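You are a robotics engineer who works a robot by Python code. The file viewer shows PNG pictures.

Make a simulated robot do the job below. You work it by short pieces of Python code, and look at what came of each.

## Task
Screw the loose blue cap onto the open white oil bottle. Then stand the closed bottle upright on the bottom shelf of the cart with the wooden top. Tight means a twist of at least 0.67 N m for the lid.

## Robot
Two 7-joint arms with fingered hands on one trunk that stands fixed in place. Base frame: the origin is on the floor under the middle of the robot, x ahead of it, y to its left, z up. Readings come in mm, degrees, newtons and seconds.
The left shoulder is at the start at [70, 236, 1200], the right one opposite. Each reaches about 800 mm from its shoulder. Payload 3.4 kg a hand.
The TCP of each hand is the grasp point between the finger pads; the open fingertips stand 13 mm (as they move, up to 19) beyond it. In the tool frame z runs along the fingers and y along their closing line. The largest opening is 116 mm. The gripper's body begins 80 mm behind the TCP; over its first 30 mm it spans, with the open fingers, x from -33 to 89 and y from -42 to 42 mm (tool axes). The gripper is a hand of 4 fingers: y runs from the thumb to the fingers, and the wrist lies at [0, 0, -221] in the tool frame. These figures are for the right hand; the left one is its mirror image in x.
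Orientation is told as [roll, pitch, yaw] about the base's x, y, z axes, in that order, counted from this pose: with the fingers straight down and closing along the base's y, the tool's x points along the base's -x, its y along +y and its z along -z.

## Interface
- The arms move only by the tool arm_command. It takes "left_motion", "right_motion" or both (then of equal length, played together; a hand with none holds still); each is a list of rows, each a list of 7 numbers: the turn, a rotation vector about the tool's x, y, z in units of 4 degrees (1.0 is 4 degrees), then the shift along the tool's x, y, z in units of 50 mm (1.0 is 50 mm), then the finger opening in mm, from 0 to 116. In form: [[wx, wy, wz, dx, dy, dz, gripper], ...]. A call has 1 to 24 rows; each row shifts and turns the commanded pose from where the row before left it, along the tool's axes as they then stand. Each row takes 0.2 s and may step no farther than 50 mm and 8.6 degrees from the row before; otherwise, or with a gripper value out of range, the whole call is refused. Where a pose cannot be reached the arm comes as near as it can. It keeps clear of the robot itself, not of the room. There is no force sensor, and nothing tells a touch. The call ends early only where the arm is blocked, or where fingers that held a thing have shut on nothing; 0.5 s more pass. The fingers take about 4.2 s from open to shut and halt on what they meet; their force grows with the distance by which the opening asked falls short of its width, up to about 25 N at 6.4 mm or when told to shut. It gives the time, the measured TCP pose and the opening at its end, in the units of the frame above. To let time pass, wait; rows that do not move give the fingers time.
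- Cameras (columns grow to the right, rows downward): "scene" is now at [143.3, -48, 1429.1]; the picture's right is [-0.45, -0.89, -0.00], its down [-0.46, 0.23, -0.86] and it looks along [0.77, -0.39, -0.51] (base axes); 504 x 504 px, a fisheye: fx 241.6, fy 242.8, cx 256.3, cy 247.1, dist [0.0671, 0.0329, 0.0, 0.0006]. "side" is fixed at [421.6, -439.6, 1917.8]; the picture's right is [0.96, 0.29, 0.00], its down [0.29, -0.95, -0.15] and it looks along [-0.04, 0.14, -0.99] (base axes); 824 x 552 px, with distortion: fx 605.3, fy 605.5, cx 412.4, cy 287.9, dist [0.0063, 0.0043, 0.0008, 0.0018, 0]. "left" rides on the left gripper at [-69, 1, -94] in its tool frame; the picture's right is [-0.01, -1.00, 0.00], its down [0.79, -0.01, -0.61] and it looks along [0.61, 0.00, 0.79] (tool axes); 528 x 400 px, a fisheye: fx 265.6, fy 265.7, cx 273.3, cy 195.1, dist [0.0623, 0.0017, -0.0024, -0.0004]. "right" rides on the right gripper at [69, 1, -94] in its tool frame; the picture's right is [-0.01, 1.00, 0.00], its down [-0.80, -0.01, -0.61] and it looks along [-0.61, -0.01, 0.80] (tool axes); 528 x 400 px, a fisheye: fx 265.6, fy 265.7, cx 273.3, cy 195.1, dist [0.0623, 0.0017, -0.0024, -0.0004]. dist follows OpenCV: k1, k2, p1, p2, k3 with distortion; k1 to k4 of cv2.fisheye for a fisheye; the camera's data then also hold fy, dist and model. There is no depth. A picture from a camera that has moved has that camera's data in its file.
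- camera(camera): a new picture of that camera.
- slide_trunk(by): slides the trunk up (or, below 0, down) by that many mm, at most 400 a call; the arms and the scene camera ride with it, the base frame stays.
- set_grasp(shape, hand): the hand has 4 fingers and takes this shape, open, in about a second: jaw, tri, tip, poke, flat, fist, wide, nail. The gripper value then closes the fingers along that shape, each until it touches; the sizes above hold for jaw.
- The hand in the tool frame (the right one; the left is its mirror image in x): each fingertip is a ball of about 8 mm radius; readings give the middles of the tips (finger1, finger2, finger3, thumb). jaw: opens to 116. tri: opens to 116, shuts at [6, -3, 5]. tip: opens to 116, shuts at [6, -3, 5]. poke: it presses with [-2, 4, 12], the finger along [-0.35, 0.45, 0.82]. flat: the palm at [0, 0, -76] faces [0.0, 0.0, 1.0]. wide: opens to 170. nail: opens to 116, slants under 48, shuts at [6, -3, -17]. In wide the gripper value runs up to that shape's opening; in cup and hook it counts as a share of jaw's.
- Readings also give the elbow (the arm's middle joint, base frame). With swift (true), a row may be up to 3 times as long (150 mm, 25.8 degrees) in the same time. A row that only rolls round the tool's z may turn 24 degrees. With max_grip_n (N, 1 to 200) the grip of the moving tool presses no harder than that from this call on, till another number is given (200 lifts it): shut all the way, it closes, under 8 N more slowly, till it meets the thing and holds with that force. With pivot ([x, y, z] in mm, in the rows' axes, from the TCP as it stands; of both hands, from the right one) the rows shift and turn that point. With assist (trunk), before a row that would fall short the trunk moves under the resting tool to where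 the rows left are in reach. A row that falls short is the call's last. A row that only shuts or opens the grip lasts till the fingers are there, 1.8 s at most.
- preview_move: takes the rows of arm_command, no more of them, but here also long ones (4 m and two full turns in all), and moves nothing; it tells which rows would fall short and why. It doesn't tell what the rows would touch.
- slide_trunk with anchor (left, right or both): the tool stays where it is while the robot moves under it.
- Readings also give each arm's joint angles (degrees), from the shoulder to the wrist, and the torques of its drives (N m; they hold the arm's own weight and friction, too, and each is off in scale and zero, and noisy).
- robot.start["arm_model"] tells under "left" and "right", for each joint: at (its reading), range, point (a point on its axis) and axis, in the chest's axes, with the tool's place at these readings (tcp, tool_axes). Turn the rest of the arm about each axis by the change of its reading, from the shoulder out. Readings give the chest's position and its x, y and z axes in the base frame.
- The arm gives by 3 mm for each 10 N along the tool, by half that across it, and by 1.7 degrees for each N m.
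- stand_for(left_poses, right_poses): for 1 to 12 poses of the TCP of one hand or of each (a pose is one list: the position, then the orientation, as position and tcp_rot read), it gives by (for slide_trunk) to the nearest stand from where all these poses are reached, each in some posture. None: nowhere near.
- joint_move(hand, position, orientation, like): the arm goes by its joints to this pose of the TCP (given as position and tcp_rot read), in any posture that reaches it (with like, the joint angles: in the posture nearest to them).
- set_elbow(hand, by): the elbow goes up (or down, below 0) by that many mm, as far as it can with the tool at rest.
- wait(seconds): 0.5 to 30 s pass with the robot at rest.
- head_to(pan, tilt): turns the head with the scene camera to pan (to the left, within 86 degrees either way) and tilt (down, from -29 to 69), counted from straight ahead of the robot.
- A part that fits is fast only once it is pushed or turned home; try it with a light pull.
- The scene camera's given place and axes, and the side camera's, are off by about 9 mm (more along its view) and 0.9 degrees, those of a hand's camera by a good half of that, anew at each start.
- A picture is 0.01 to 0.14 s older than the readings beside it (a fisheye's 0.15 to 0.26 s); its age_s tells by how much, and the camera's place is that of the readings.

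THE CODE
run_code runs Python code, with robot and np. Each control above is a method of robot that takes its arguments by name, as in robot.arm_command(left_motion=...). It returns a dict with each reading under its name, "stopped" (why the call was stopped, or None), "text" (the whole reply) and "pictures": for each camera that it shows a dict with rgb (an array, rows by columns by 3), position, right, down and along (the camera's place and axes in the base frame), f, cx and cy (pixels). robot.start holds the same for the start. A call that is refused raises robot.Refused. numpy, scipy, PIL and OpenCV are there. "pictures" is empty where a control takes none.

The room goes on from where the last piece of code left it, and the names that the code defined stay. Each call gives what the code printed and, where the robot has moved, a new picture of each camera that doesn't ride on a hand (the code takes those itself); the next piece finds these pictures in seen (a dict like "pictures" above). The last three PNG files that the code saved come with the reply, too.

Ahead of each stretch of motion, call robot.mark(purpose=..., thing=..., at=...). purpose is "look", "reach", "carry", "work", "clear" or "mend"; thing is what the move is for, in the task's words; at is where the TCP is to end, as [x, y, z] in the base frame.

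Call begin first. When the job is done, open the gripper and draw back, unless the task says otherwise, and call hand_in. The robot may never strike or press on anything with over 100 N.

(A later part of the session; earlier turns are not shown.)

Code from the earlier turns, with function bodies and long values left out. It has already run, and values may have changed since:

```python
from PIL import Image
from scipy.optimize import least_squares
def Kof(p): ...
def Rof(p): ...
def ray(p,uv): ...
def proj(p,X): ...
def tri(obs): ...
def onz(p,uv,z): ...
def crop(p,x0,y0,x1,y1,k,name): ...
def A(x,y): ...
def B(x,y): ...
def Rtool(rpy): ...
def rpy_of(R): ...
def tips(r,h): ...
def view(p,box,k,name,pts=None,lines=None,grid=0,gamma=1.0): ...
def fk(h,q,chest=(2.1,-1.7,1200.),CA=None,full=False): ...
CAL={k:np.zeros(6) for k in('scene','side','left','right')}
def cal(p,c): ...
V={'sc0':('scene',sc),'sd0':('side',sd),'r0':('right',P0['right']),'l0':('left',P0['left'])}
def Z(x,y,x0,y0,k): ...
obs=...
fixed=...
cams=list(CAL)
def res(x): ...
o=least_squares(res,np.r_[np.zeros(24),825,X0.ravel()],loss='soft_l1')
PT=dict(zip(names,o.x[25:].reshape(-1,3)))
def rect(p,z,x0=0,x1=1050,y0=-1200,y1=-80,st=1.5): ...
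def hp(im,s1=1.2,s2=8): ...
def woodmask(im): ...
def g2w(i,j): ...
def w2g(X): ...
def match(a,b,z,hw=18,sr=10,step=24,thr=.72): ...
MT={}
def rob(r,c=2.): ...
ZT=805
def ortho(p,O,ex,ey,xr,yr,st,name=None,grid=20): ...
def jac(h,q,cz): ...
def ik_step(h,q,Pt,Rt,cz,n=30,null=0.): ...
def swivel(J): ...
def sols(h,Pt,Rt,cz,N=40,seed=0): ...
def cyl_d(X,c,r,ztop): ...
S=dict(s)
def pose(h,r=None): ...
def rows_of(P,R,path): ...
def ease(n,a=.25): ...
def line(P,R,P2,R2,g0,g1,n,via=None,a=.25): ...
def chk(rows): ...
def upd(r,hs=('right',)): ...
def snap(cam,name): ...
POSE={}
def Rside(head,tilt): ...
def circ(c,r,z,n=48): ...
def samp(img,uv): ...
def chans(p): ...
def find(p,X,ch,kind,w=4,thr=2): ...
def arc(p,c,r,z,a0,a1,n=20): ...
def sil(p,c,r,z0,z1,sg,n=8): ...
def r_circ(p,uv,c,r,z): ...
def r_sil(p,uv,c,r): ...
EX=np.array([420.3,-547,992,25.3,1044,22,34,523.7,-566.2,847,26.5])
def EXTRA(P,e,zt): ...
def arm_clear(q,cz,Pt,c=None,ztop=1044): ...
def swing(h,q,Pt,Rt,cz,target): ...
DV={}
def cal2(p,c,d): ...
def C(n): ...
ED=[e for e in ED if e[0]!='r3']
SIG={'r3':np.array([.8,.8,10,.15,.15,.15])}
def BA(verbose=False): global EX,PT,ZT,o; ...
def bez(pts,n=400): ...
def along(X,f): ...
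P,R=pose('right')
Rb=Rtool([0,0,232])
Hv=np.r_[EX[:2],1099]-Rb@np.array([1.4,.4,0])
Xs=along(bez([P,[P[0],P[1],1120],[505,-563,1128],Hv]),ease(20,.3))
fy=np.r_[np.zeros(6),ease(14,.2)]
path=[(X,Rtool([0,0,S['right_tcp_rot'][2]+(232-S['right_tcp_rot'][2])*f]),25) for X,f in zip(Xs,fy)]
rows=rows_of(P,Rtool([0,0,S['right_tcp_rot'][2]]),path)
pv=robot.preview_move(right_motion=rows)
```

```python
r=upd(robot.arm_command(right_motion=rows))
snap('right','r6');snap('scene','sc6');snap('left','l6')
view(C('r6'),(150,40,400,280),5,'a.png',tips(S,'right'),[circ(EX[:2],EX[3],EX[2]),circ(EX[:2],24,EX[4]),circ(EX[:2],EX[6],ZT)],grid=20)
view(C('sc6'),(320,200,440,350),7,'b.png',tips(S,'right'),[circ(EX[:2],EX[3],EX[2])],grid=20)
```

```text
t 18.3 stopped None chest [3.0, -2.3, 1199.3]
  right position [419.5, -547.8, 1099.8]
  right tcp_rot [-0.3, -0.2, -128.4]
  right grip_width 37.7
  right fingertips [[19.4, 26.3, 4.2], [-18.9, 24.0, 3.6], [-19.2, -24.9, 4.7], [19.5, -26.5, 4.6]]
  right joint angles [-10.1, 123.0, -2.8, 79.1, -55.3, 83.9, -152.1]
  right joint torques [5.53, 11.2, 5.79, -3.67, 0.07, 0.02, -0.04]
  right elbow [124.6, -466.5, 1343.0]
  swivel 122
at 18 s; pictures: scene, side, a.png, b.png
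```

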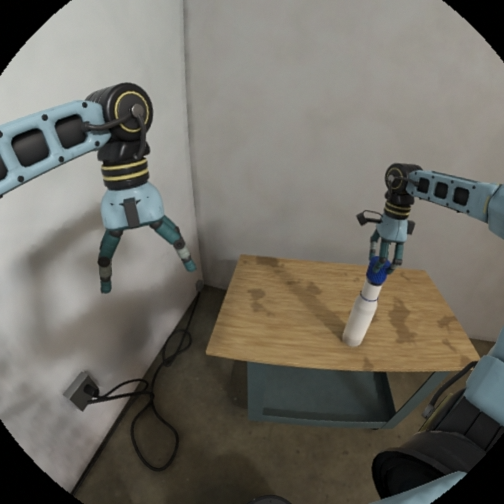

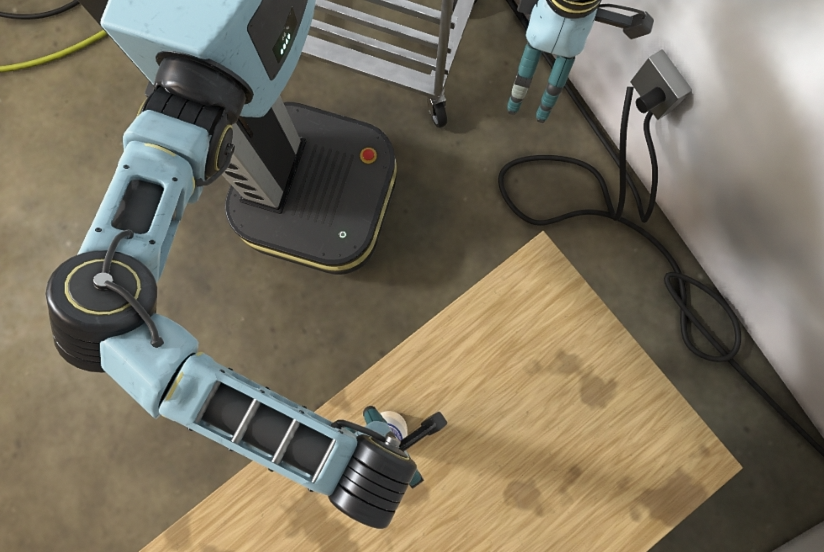

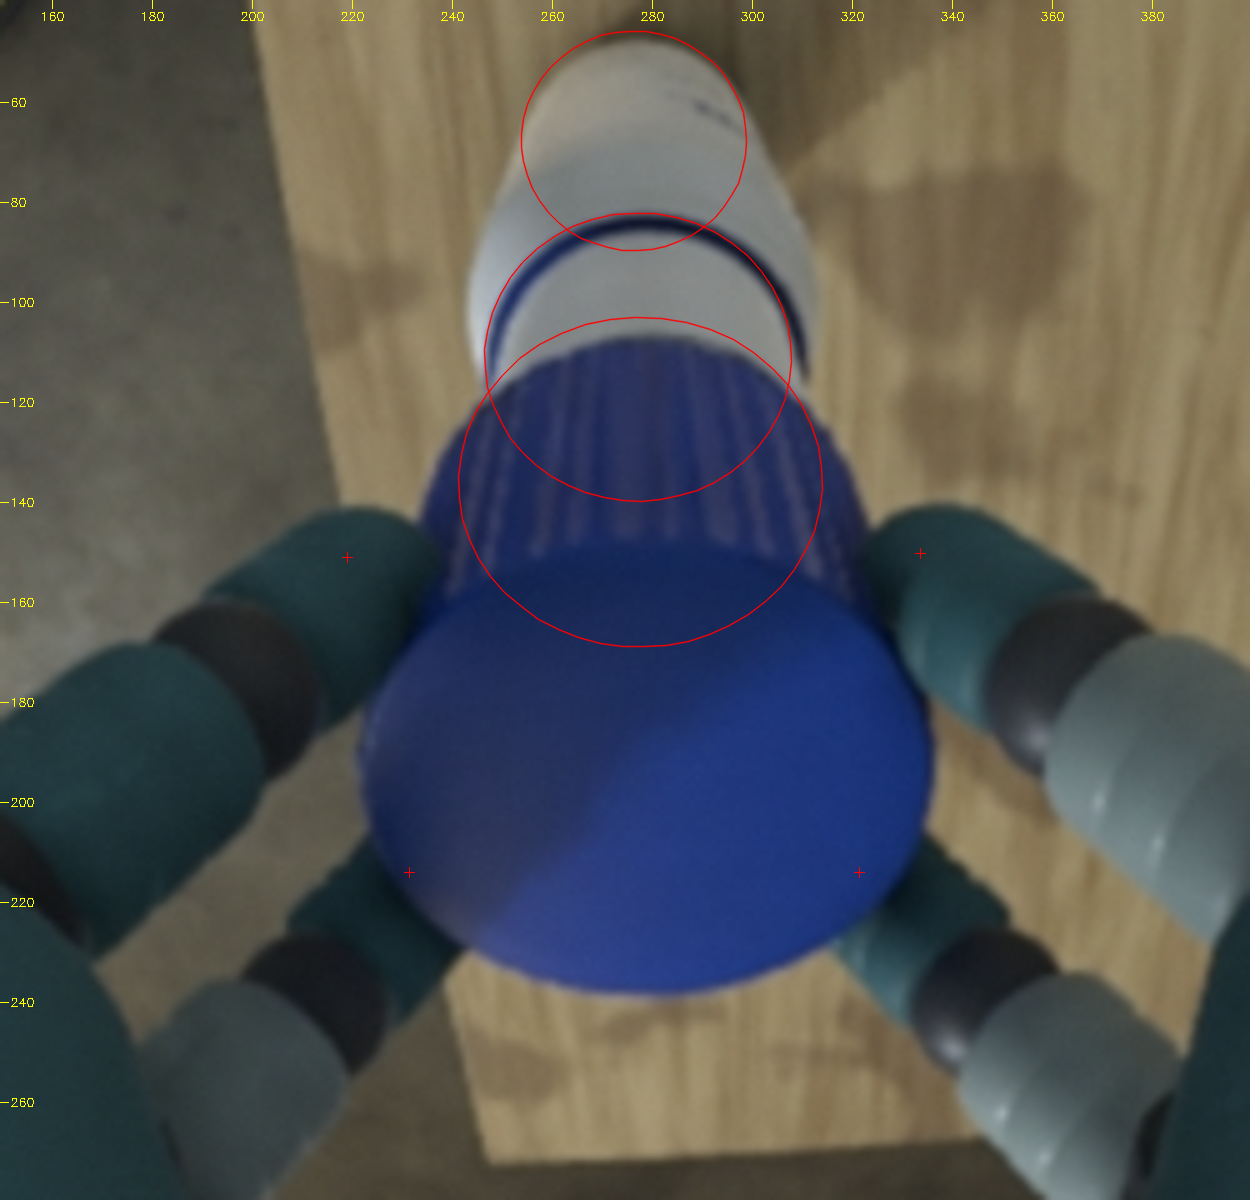

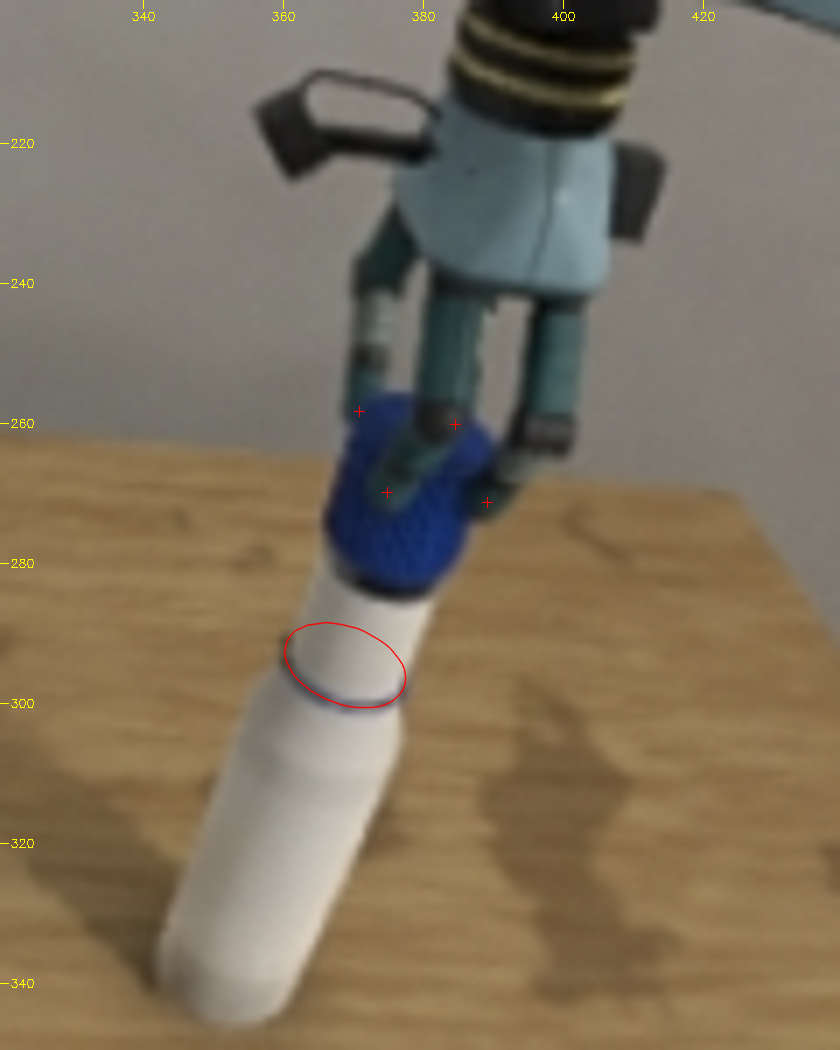

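```python
DV['r6']=np.zeros(6);v='r6'
obs['c4'].append(('r6',Z(488,1165,150,40,5)))
for a,b in[('sd0','r6'),('r0','r6'),('r1','r6')]:
    MT[a,b]=match(a,b,ZT);print(a,b,len(MT[a,b]))
ED.append((v,'ring',find(C(v),arc(C(v),EX[:2],EX[3],EX[2],-75,75,16),'Y','min',5)))
for sg in(1,-1): ED.append((v,'body',find(C(v),sil(C(v),EX[:2],33.4,840,930,sg,6),'B','edge',4)))
BA()
def fit_cap(p,c0,r=None,H=None,top=((-110,-80),(80,110),(145,215)),bot=(-70,70),show=None,chb='R'):
    r=r or EX[10];H=H or EX[9]-ZT;c=np.array(c0,float)
    for w in(5,2.5):
        ut=np.vstack([find(p,arc(p,c,r,c[2],a,b,10),'R','edge',w) for a,b in top])
        ub=find(p,arc(p,c,r,c[2]-H,*bot,24),chb,'edge',w)
        f=lambda x:np.r_[r_circ(p,ut,x[:2],r,x[2]),r_circ(p,ub,x[:2],r,x[2]-H)]
        oo=least_squares(f,c,loss='soft_l1',f_scale=.5);c=oo.x
    print('cap fit',c.round(2),'rms',f(c).std().round(2),len(ut),len(ub))
    return c
P,R=pose('right')
c6=fit_cap(C('r6'),P+R@[1.4,.4,-7])
print('cap - bottle',c6[:2]-EX[:2],'cap bottom over mouth',c6[2]-(EX[9]-ZT)-EX[4],'in tool',R.T@(c6-P))
c4=fit_cap(C('r4'),EX[7:10]);P4,R4=pose('right',POSE['r4']);print(R4.T@(c4-P4))
view(C('r6'),(200,40,360,250),6,'a.png',None,[circ(EX[:2],EX[3],EX[2]),circ(EX[:2],22,EX[4]),circ(c6,EX[10],c6[2]),circ(c6,EX[10],c6[2]-EX[9]+ZT)],grid=20)
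view(C('sc6'),(345,240,405,320),14,'b.png',None,[circ(EX[:2],EX[3],EX[2]),circ(EX[:2],22,EX[4]),circ(c6,EX[10],c6[2]),circ(c6,EX[10],c6[2]-EX[9]+ZT)],grid=20)
```

```text
sd0 r6 3
r0 r6 1
r1 r6 2
scene [-1.32  0.66 -0.64 -0.37  0.38 -0.93] +- [1.59 1.79 1.7  0.08 0.12 0.08]
side [ 2.75  3.59 -4.05 -0.43  0.49  0.18] +- [1.11 1.22 2.3  0.07 0.06 0.13]
left [-2.26  0.65 -3.45 -0.35  0.3  -0.2 ] +- [1.57 1.9  1.96 0.15 0.14 0.15]
right [ -2.68  -1.74 -10.04   0.11  -0.22   0.08] +- [0.48 1.17 1.46 0.07 0.1  0.11]
  r0 [ 0.28  0.11  0.68  0.05 -0.08  0.  ]
  r1 [-0.47 -0.78 -0.43  0.06 -0.08 -0.1 ]
  r2 [-0.1  -0.01  0.16  0.01  0.03 -0.02]
  r3 [1.02 0.85 4.79 0.02 0.05 0.08]
  l0 [-0.    0.11  0.05 -0.02  0.07  0.07]
  r6 [-0.24  0.46 -0.39  0.11 -0.09  0.03]
ZT 795.6 2.0 cost 208.42863032369542 1159 [ 421.05 -547.92  992.97   25.28 1043.13   22.07   33.51  525.69 -566.61  845.49   26.19] [0.35 0.37 1.86 0.16 1.86 0.18 0.13 0.47 0.46 2.01 0.15]
cap fit [ 421.14 -545.88 1107.73] rms 0.48 30 24
cap - bottle [0.09599301 2.0436818 ] cap bottom over mouth 14.68624259789317 in tool [ 2.49892821  0.053332   -7.93613956]
cap fit [ 525.33 -566.95  845.07] rms 0.45 27 24
[ 2.05761673 -0.35624447 -6.17651021]
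at 18 s; pictures: a.png, b.png
```

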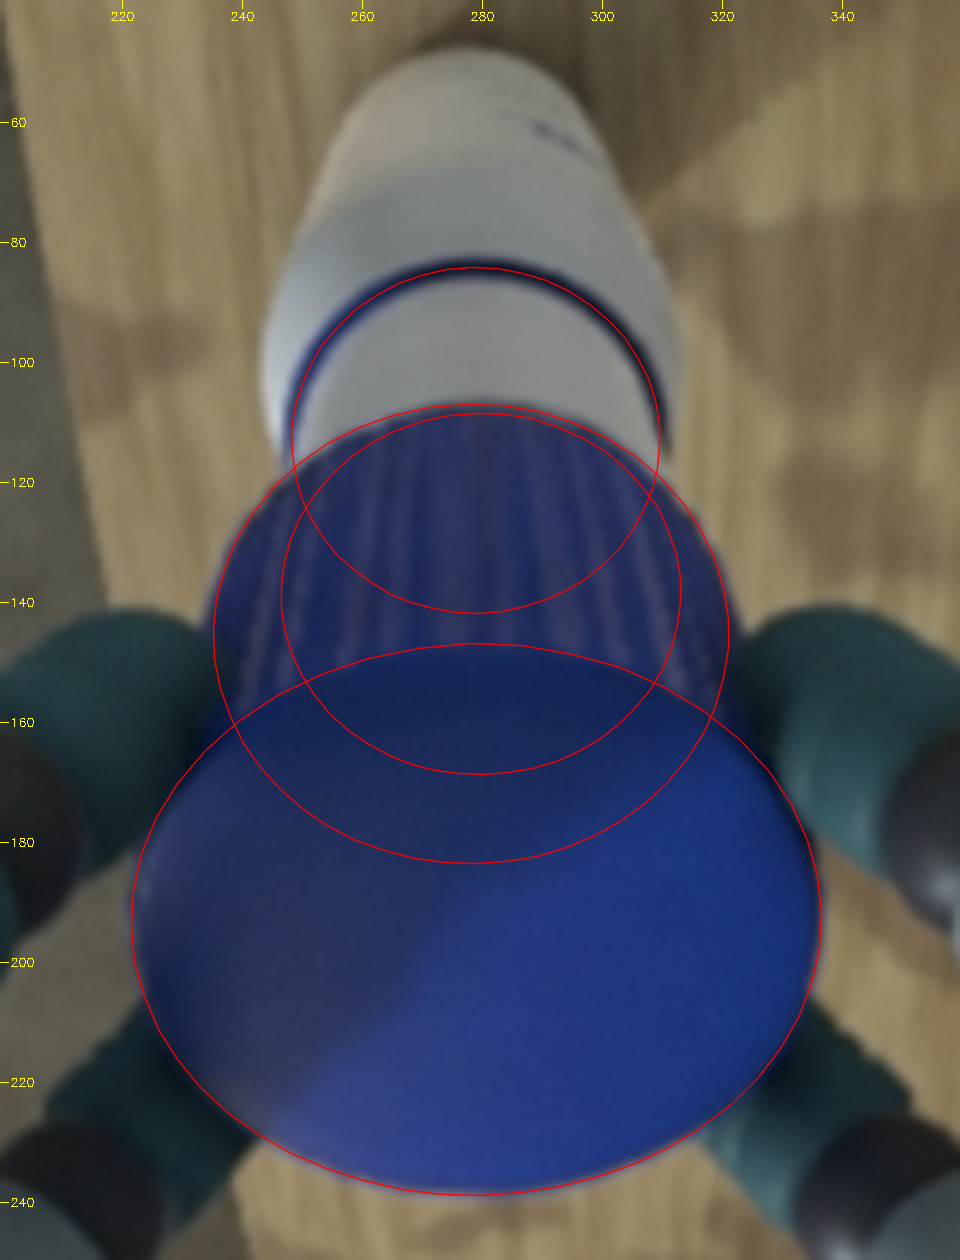

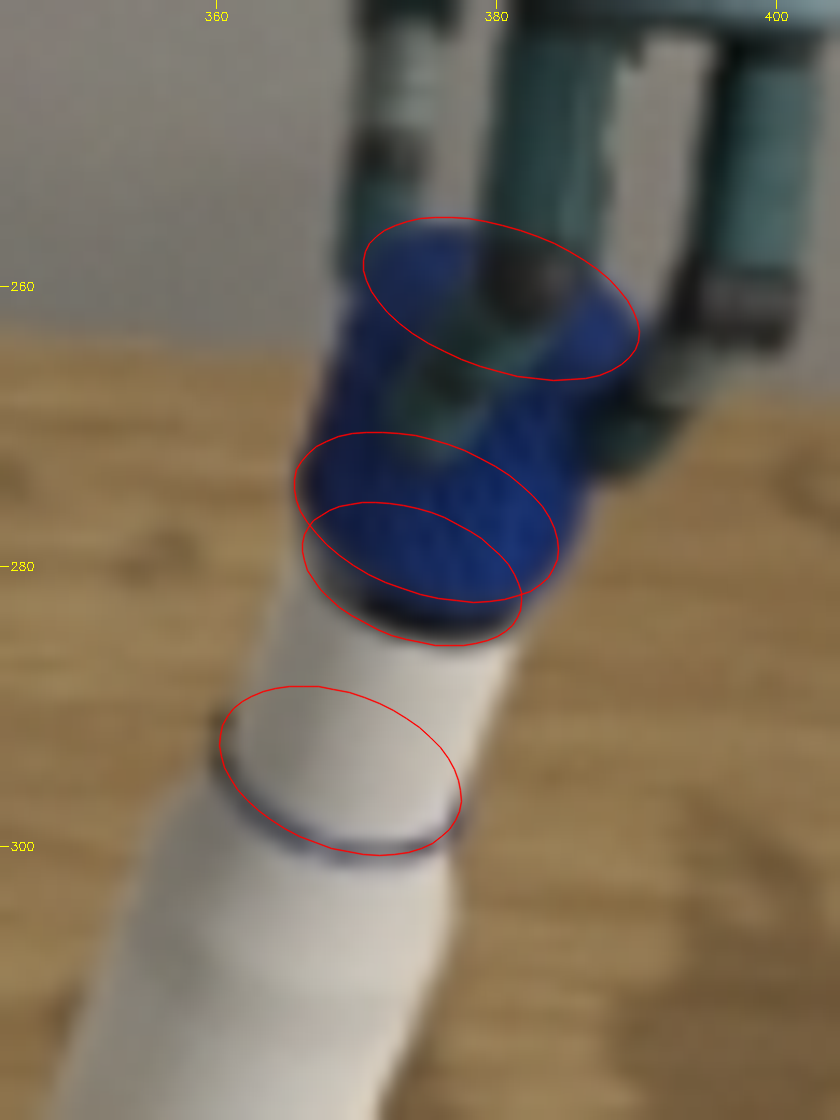

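```python
def wrench(h,A_,B_):
    q=A_[h+'_joint angles'];Jm=jac(h,q,A_['chest position'][2])[4]
    dt=np.array(A_[h+'_joint torques'])-np.array(B_[h+'_joint torques'])
    w=1/np.array([.5,.5,.4,.4,.08,.08,.08])
    return -np.linalg.lstsq(Jm[:3].T*w[:,None],dt*w,rcond=None)[0].round(1)
S6=dict(S)
rows=[[0,0,0,-.7/50,.8/50,3/50,25],[0,0,0,-.4/50,.4/50,5/50,25],[0,0,0,0,0,5/50,25],[0,0,0,0,0,5/50,25],[0,0,0,0,0,5/50,25]]
r=upd(robot.arm_command(right_motion=rows));print(wrench('right',S,S6))
snap('right','r7');snap('scene','sc7')
view(C('r7'),(200,40,360,250),5,'a.png',None,[circ(EX[:2],EX[3],EX[2]),circ(EX[:2],EX[6],ZT)],grid=20)
view(C('sc7'),(335,240,405,350),9,'b.png',None,[circ(EX[:2],EX[3],EX[2])],grid=20)
```

```text
t 20.0 stopped None chest [2.9, -2.4, 1198.9]
  right position [419.6, -548.7, 1075.5]
  right tcp_rot [0.1, -0.2, -128.0]
  right grip_width 37.7
  right fingertips [[19.4, 26.3, 4.2], [-18.9, 24.0, 3.6], [-19.2, -24.9, 4.7], [19.5, -26.5, 4.6]]
  right joint angles [-10.5, 122.3, -5.1, 81.2, -55.7, 79.9, -152.2]
  right joint torques [6.05, 10.23, 5.68, -3.44, 0.07, -0.08, -0.04]
  right elbow [121.0, -468.8, 1333.6]
  swivel 124
[-0.5  0.   0.8]
at 20 s; pictures: scene, side, a.png, b.png
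```

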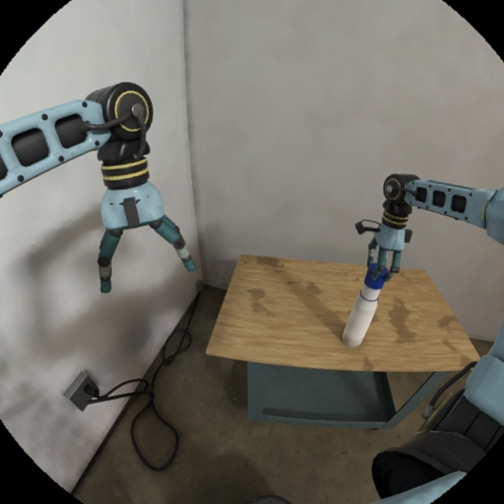

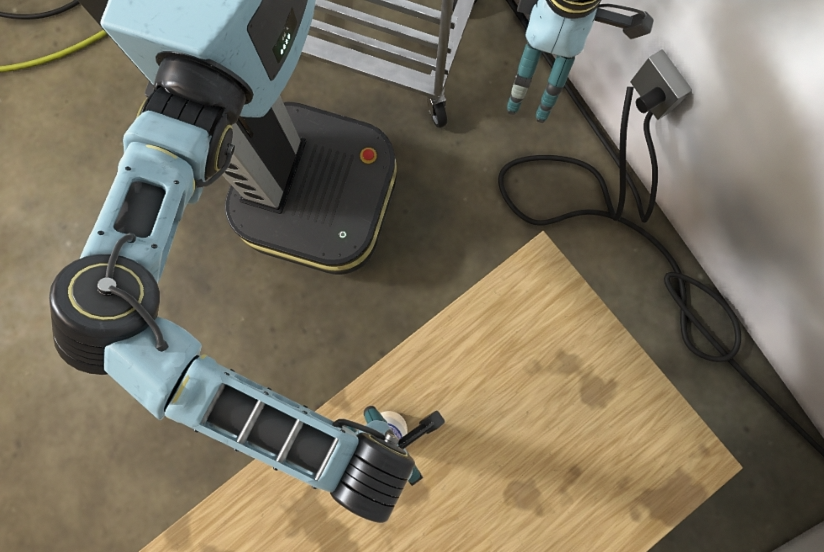

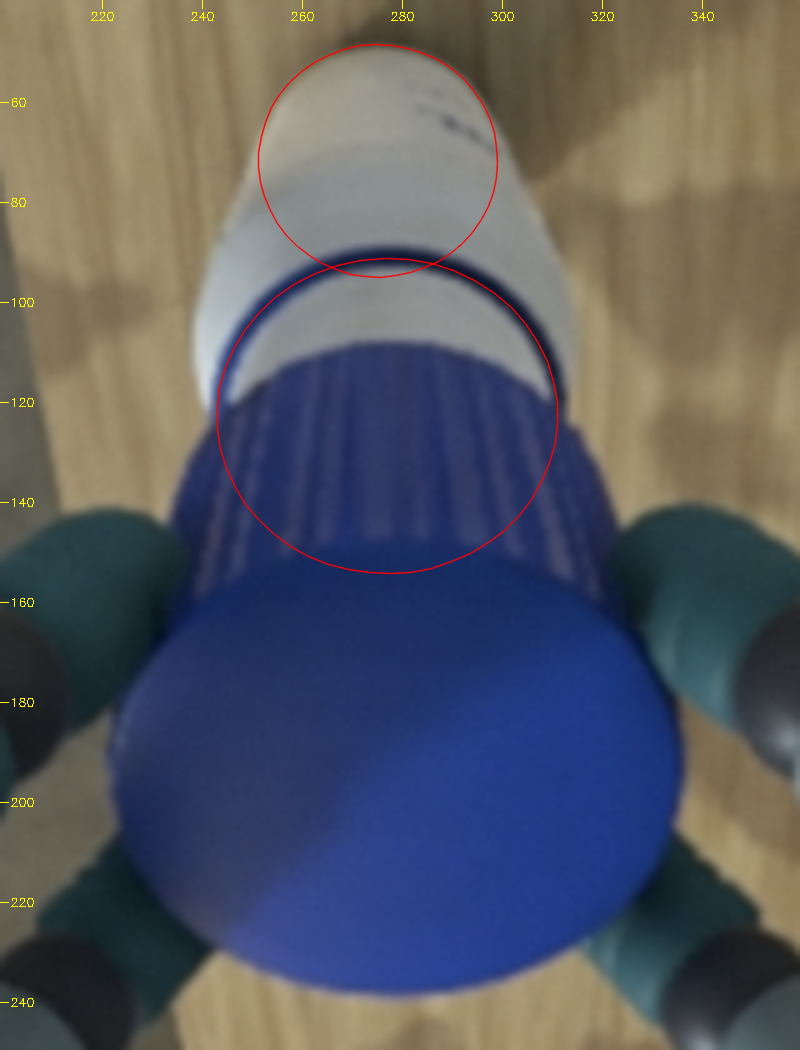

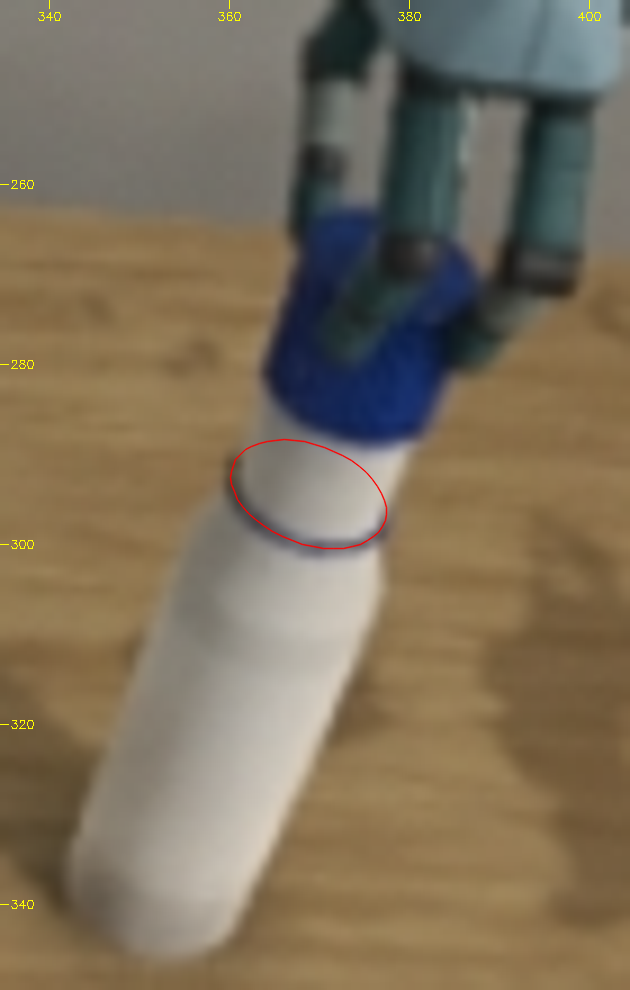

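```python
S7=dict(S)
r=upd(robot.arm_command(right_motion=[[0,0,0,0,0,5/50,25]]*4));print(wrench('right',S,S7))
snap('right','r8');snap('scene','sc8')
view(C('r8'),(200,40,360,250),5,'a.png',None,[circ(EX[:2],EX[3],EX[2]),circ(EX[:2],EX[6],ZT)],grid=20)
view(C('sc8'),(335,240,405,350),9,'b.png',None,[circ(EX[:2],EX[3],EX[2])],grid=20)
```

```text
t 22.3 stopped None chest [2.8, -2.2, 1198.9]
  right position [420.9, -549.6, 1056.8]
  right tcp_rot [0.0, -0.2, -128.0]
  right grip_width 38.1
  right fingertips [[19.4, 26.3, 4.2], [-18.9, 24.0, 3.6], [-19.2, -24.9, 4.7], [19.5, -26.5, 4.6]]
  right joint angles [-11.9, 120.9, -5.5, 81.9, -56.8, 77.6, -151.9]
  right joint torques [5.53, 10.51, 5.81, -3.58, -0.01, -0.09, -0.08]
  right elbow [127.4, -472.5, 1324.2]
  swivel 124
[-0.   0.4  0. ]
at 22 s; pictures: scene, side, a.png, b.png
```

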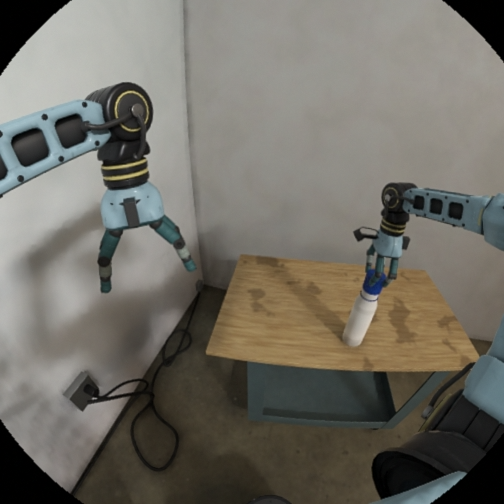

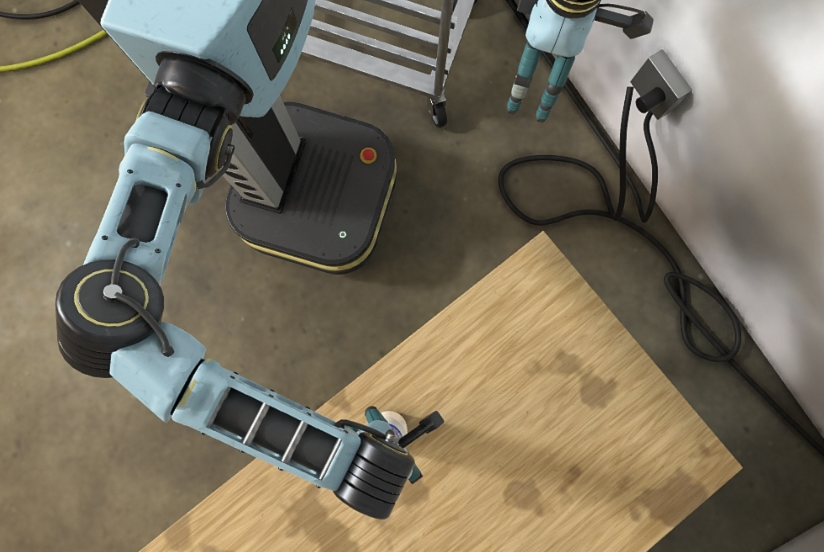

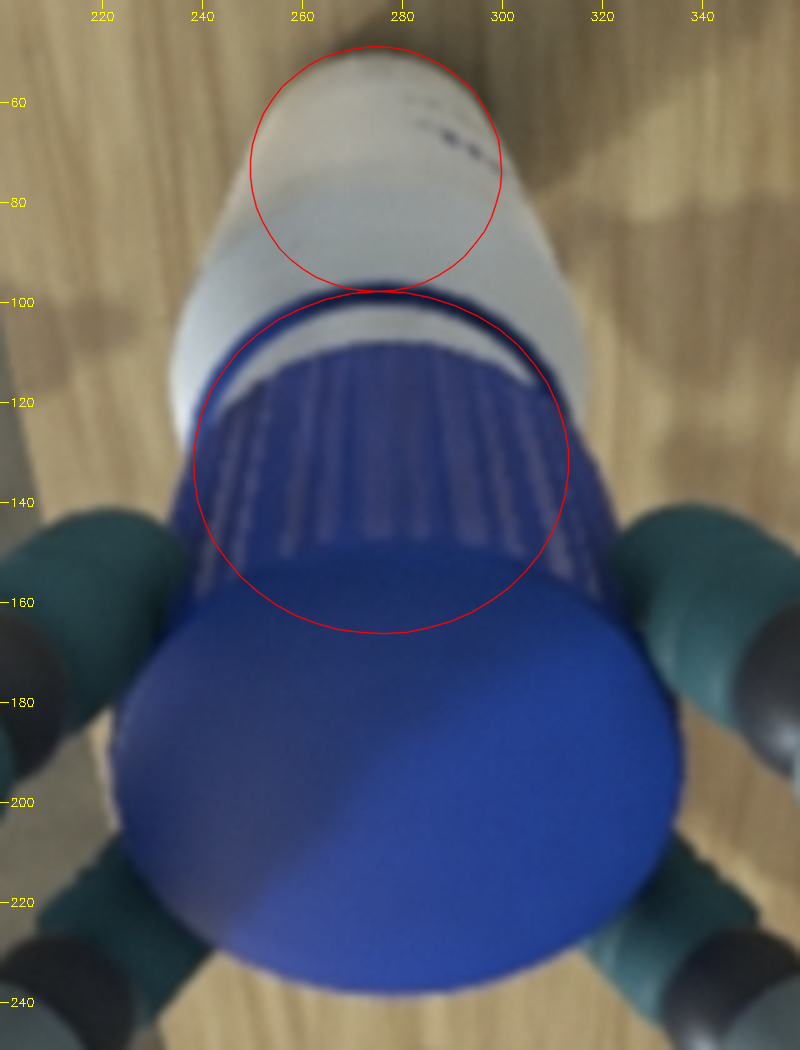

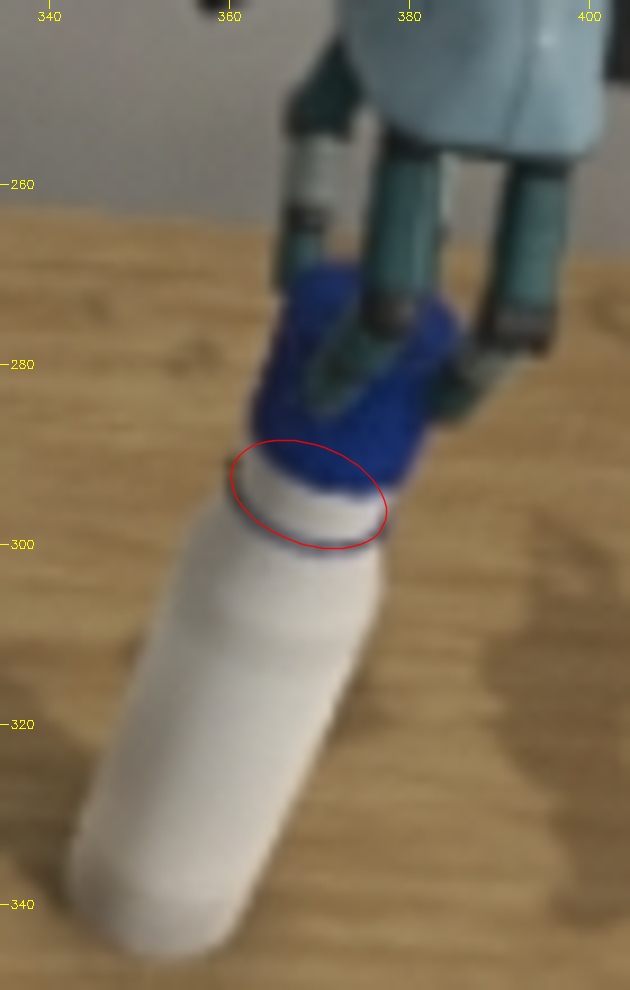

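```python
S8=dict(S)
r=upd(robot.arm_command(right_motion=[[0,0,0,0,-.7/50,4/50,25]]*2+[[0,0,0,0,0,3/50,25]]*2));print(wrench('right',S,S8))
snap('right','r9');snap('scene','sc9')
view(C('r9'),(200,40,360,250),5,'a.png',None,[circ(EX[:2],EX[6],ZT)],grid=20)
view(C('sc9'),(335,240,405,350),9,'b.png',None,None,grid=20)
```

```text
t 23.9 stopped None chest [3.1, -2.5, 1198.9]
  right position [418.8, -548.2, 1042.5]
  right tcp_rot [0.1, -0.2, -128.0]
  right grip_width 38.1
  right fingertips [[19.4, 26.3, 4.2], [-18.9, 24.0, 3.6], [-19.2, -24.9, 4.7], [19.5, -26.5, 4.6]]
  right joint angles [-11.8, 120.0, -6.5, 83.6, -57.8, 75.8, -150.9]
  right joint torques [6.39, 11.42, 6.32, -3.46, 0.12, -0.01, -0.08]
  right elbow [125.1, -474.6, 1322.7]
  swivel 124
[ 0.3 -0.7 -2.3]
at 24 s; pictures: scene, side, a.png, b.png
```

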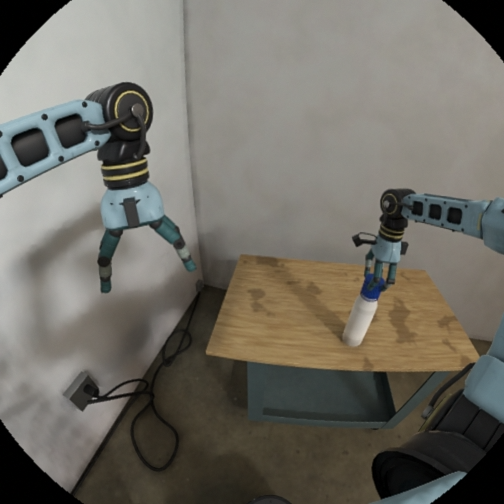

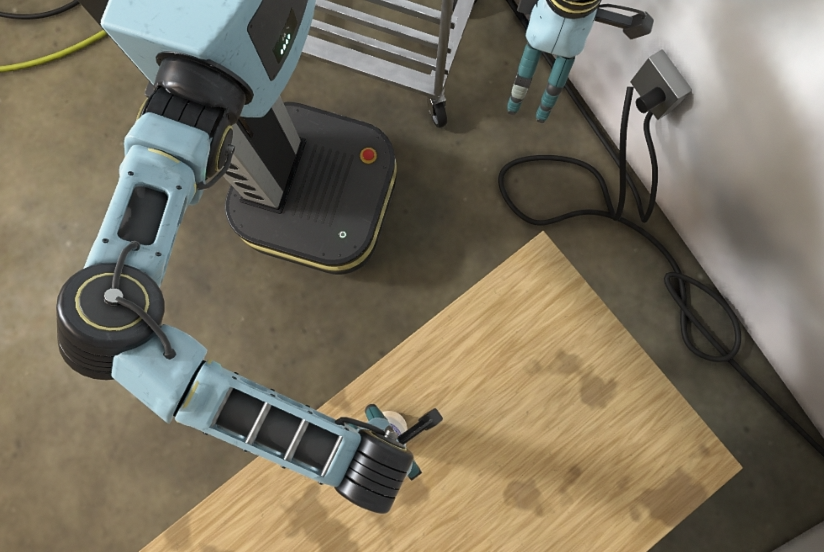

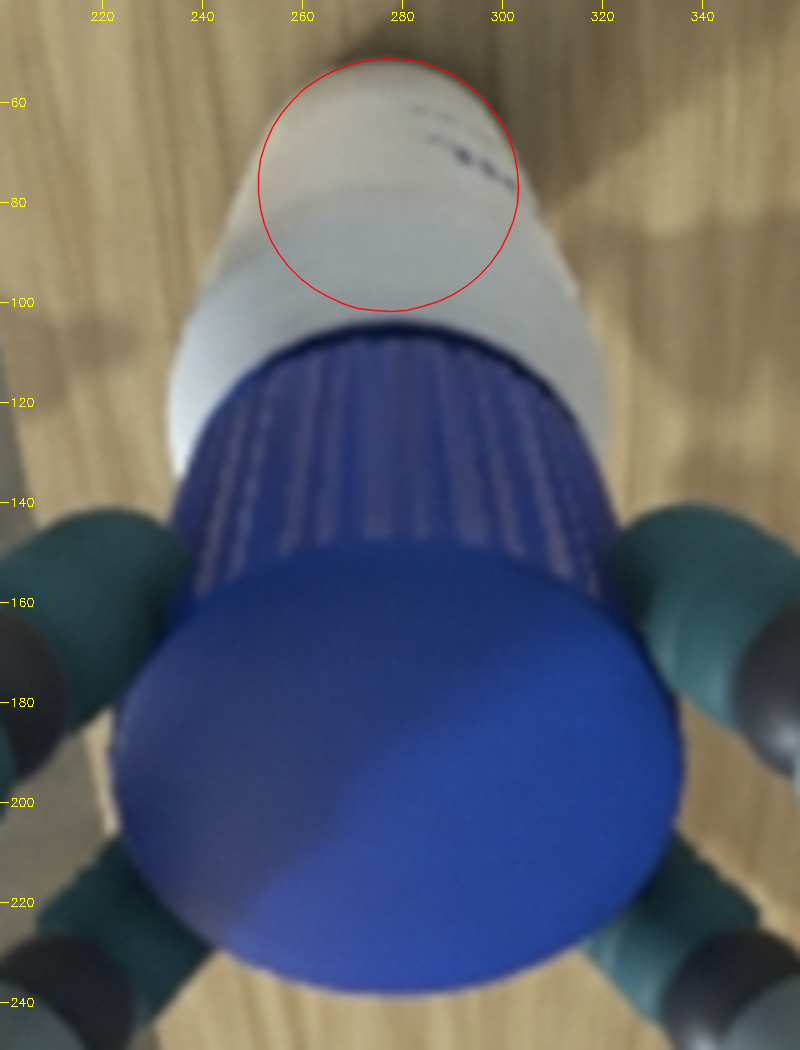

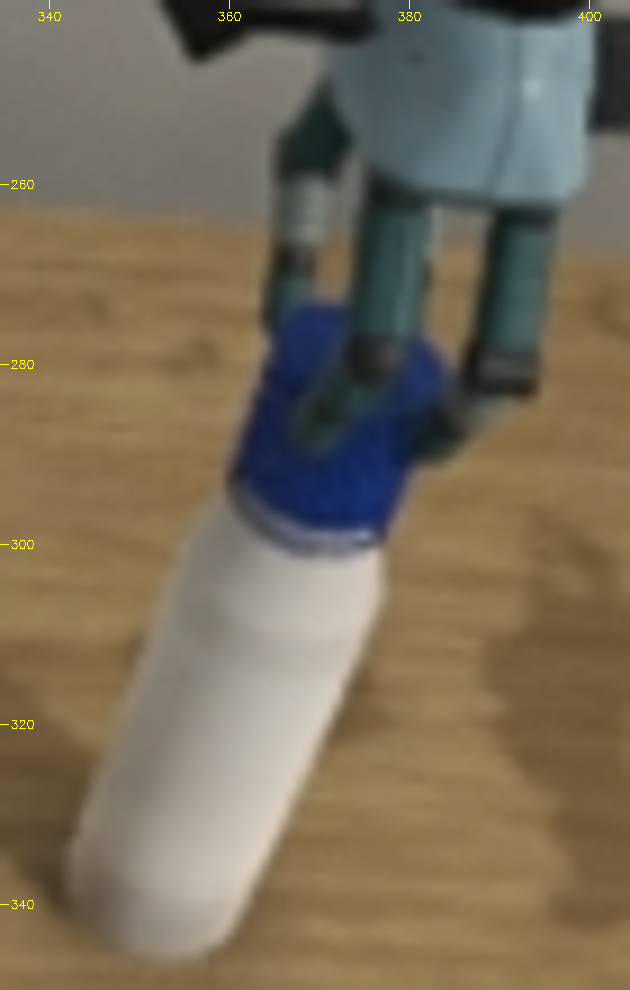

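```python
S9=dict(S)
robot.mark(purpose="work",thing="blue cap",at=[419.5,-548.5,1039])
r=upd(robot.arm_command(right_motion=[[0,0,0,0,-.1/50,1.8/50,25]]*2));print(wrench('right',S,S9),wrench('right',S,S8))
snap('right','r10');snap('scene','sc10')
view(C('r10'),(200,40,360,250),5,'a.png',None,[circ(EX[:2],EX[6],ZT)],grid=20)
view(C('sc10'),(335,240,405,350),9,'b.png',None,None,grid=20)
for v in('r6','r7','r8','r9','r10'): print(v,V[v][1]['position'])
```

```text
t 25.0 stopped None chest [3.3, -1.9, 1199.3]
  right position [419.5, -548.2, 1041.4]
  right tcp_rot [0.2, -0.2, -127.9]
  right grip_width 38.1
  right fingertips [[19.4, 26.3, 4.2], [-18.9, 24.0, 3.6], [-18.2, -23.3, 4.3], [19.5, -26.5, 4.6]]
  right joint angles [-12.1, 119.9, -6.4, 83.4, -57.9, 75.6, -151.1]
  right joint torques [4.32, 8.74, 3.4, -2.25, 0.02, 0.1, -0.08]
  right elbow [125.1, -476.9, 1323.1]
  swivel 124
[0.6 0.5 8. ] [ 0.9 -0.2  5.7]
r6 [ 464.1 -495.1 1196. ]
r7 [ 463.3 -495.1 1171.2]
r8 [ 463.8 -496.5 1150.7]
r9 [ 461.9 -493.7 1137. ]
r10 [ 462.6 -494.1 1136.5]
at 25 s; pictures: scene, side, a.png, b.png
```

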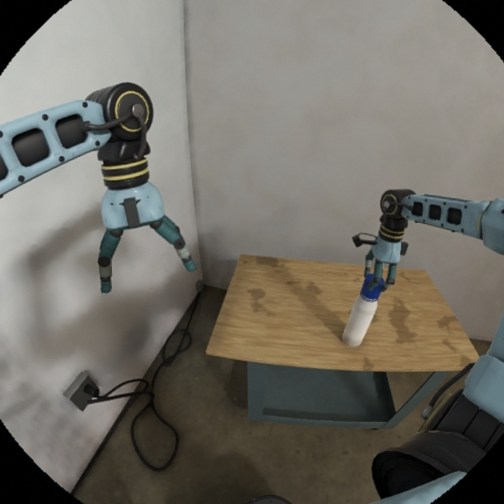

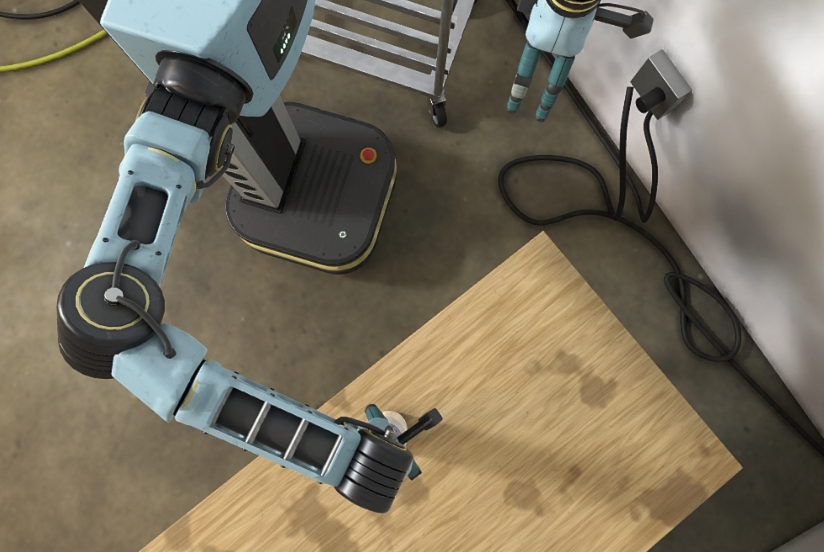

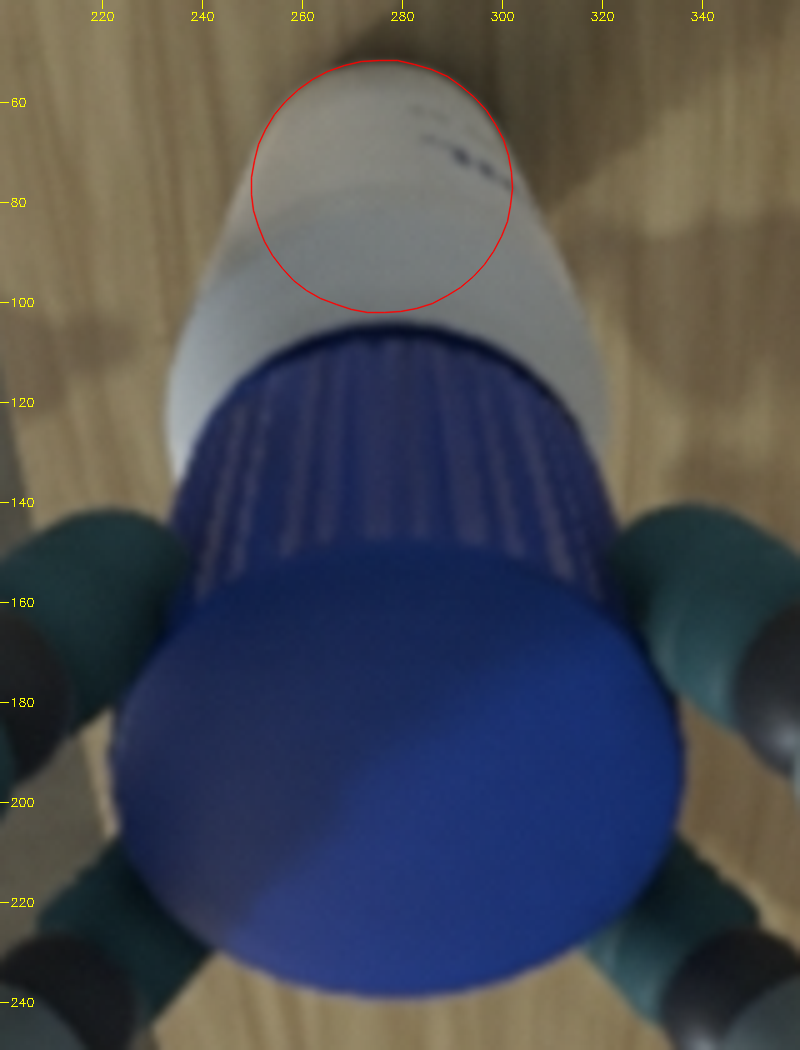

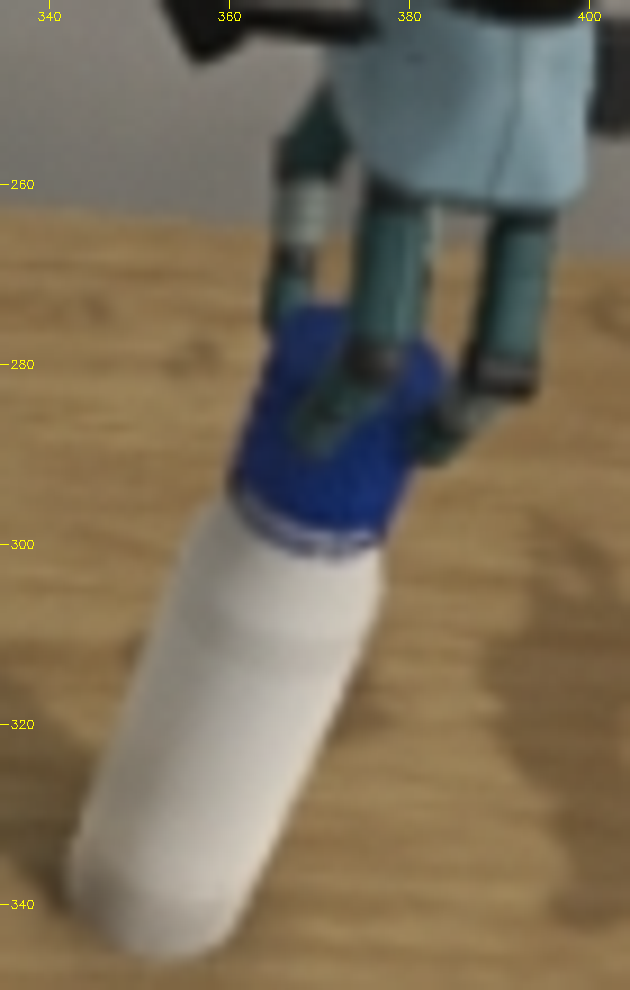

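```python
S10=dict(S)
da=np.diff(np.r_[0,ease(10,.25)])*120
rows=[[0,0,a/4,0,0,a/120*.6/50,25] for a in da]
r=upd(robot.arm_command(right_motion=rows,pivot=[1.6,0,0],swift=True)) if False else None
try:
    r=upd(robot.arm_command(right_motion=[[0,0,2,0,0,.04/50,25]]*15,pivot=[1.6,0,0]))
except robot.Refused as e: print(e)
print(wrench('right',S,S9),wrench('right',S,S8))
snap('right','r11');snap('scene','sc11');snap('left','l11')
view(C('r11'),(200,40,360,250),5,'a.png',None,[circ(EX[:2],EX[6],ZT)],grid=20)
view(C('sc11'),(335,240,405,350),9,'b.png',None,None,grid=20)
Image.fromarray(np.hstack([view(C(v),(468,80,528,160),8,None) for v in('l6','l11')])).save('c.png')
print(V['r11'][1]['position'])
```

```text
t 28.6 stopped None chest [3.1, -1.8, 1199.4]
  right position [418.2, -545.5, 1041.4]
  right tcp_rot [0.0, -0.2, 112.1]
  right grip_width 38.0
  right fingertips [[19.4, 26.3, 4.2], [-18.9, 24.0, 3.6], [-18.2, -23.3, 4.3], [19.5, -26.5, 4.6]]
  right joint angles [-17.2, 134.1, -17.4, 83.6, -38.2, 65.8, -40.5]
  right joint torques [5.25, 7.74, 3.02, -4.13, -0.05, -0.17, 0.01]
  right elbow [151.6, -440.4, 1368.6]
  swivel 145
[-0.2  1.9  6.8] [-0.   1.1  4.6]
[ 444.5 -610.5 1134. ]
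at 29 s; pictures: scene, side, a.png, b.png, c.png
```

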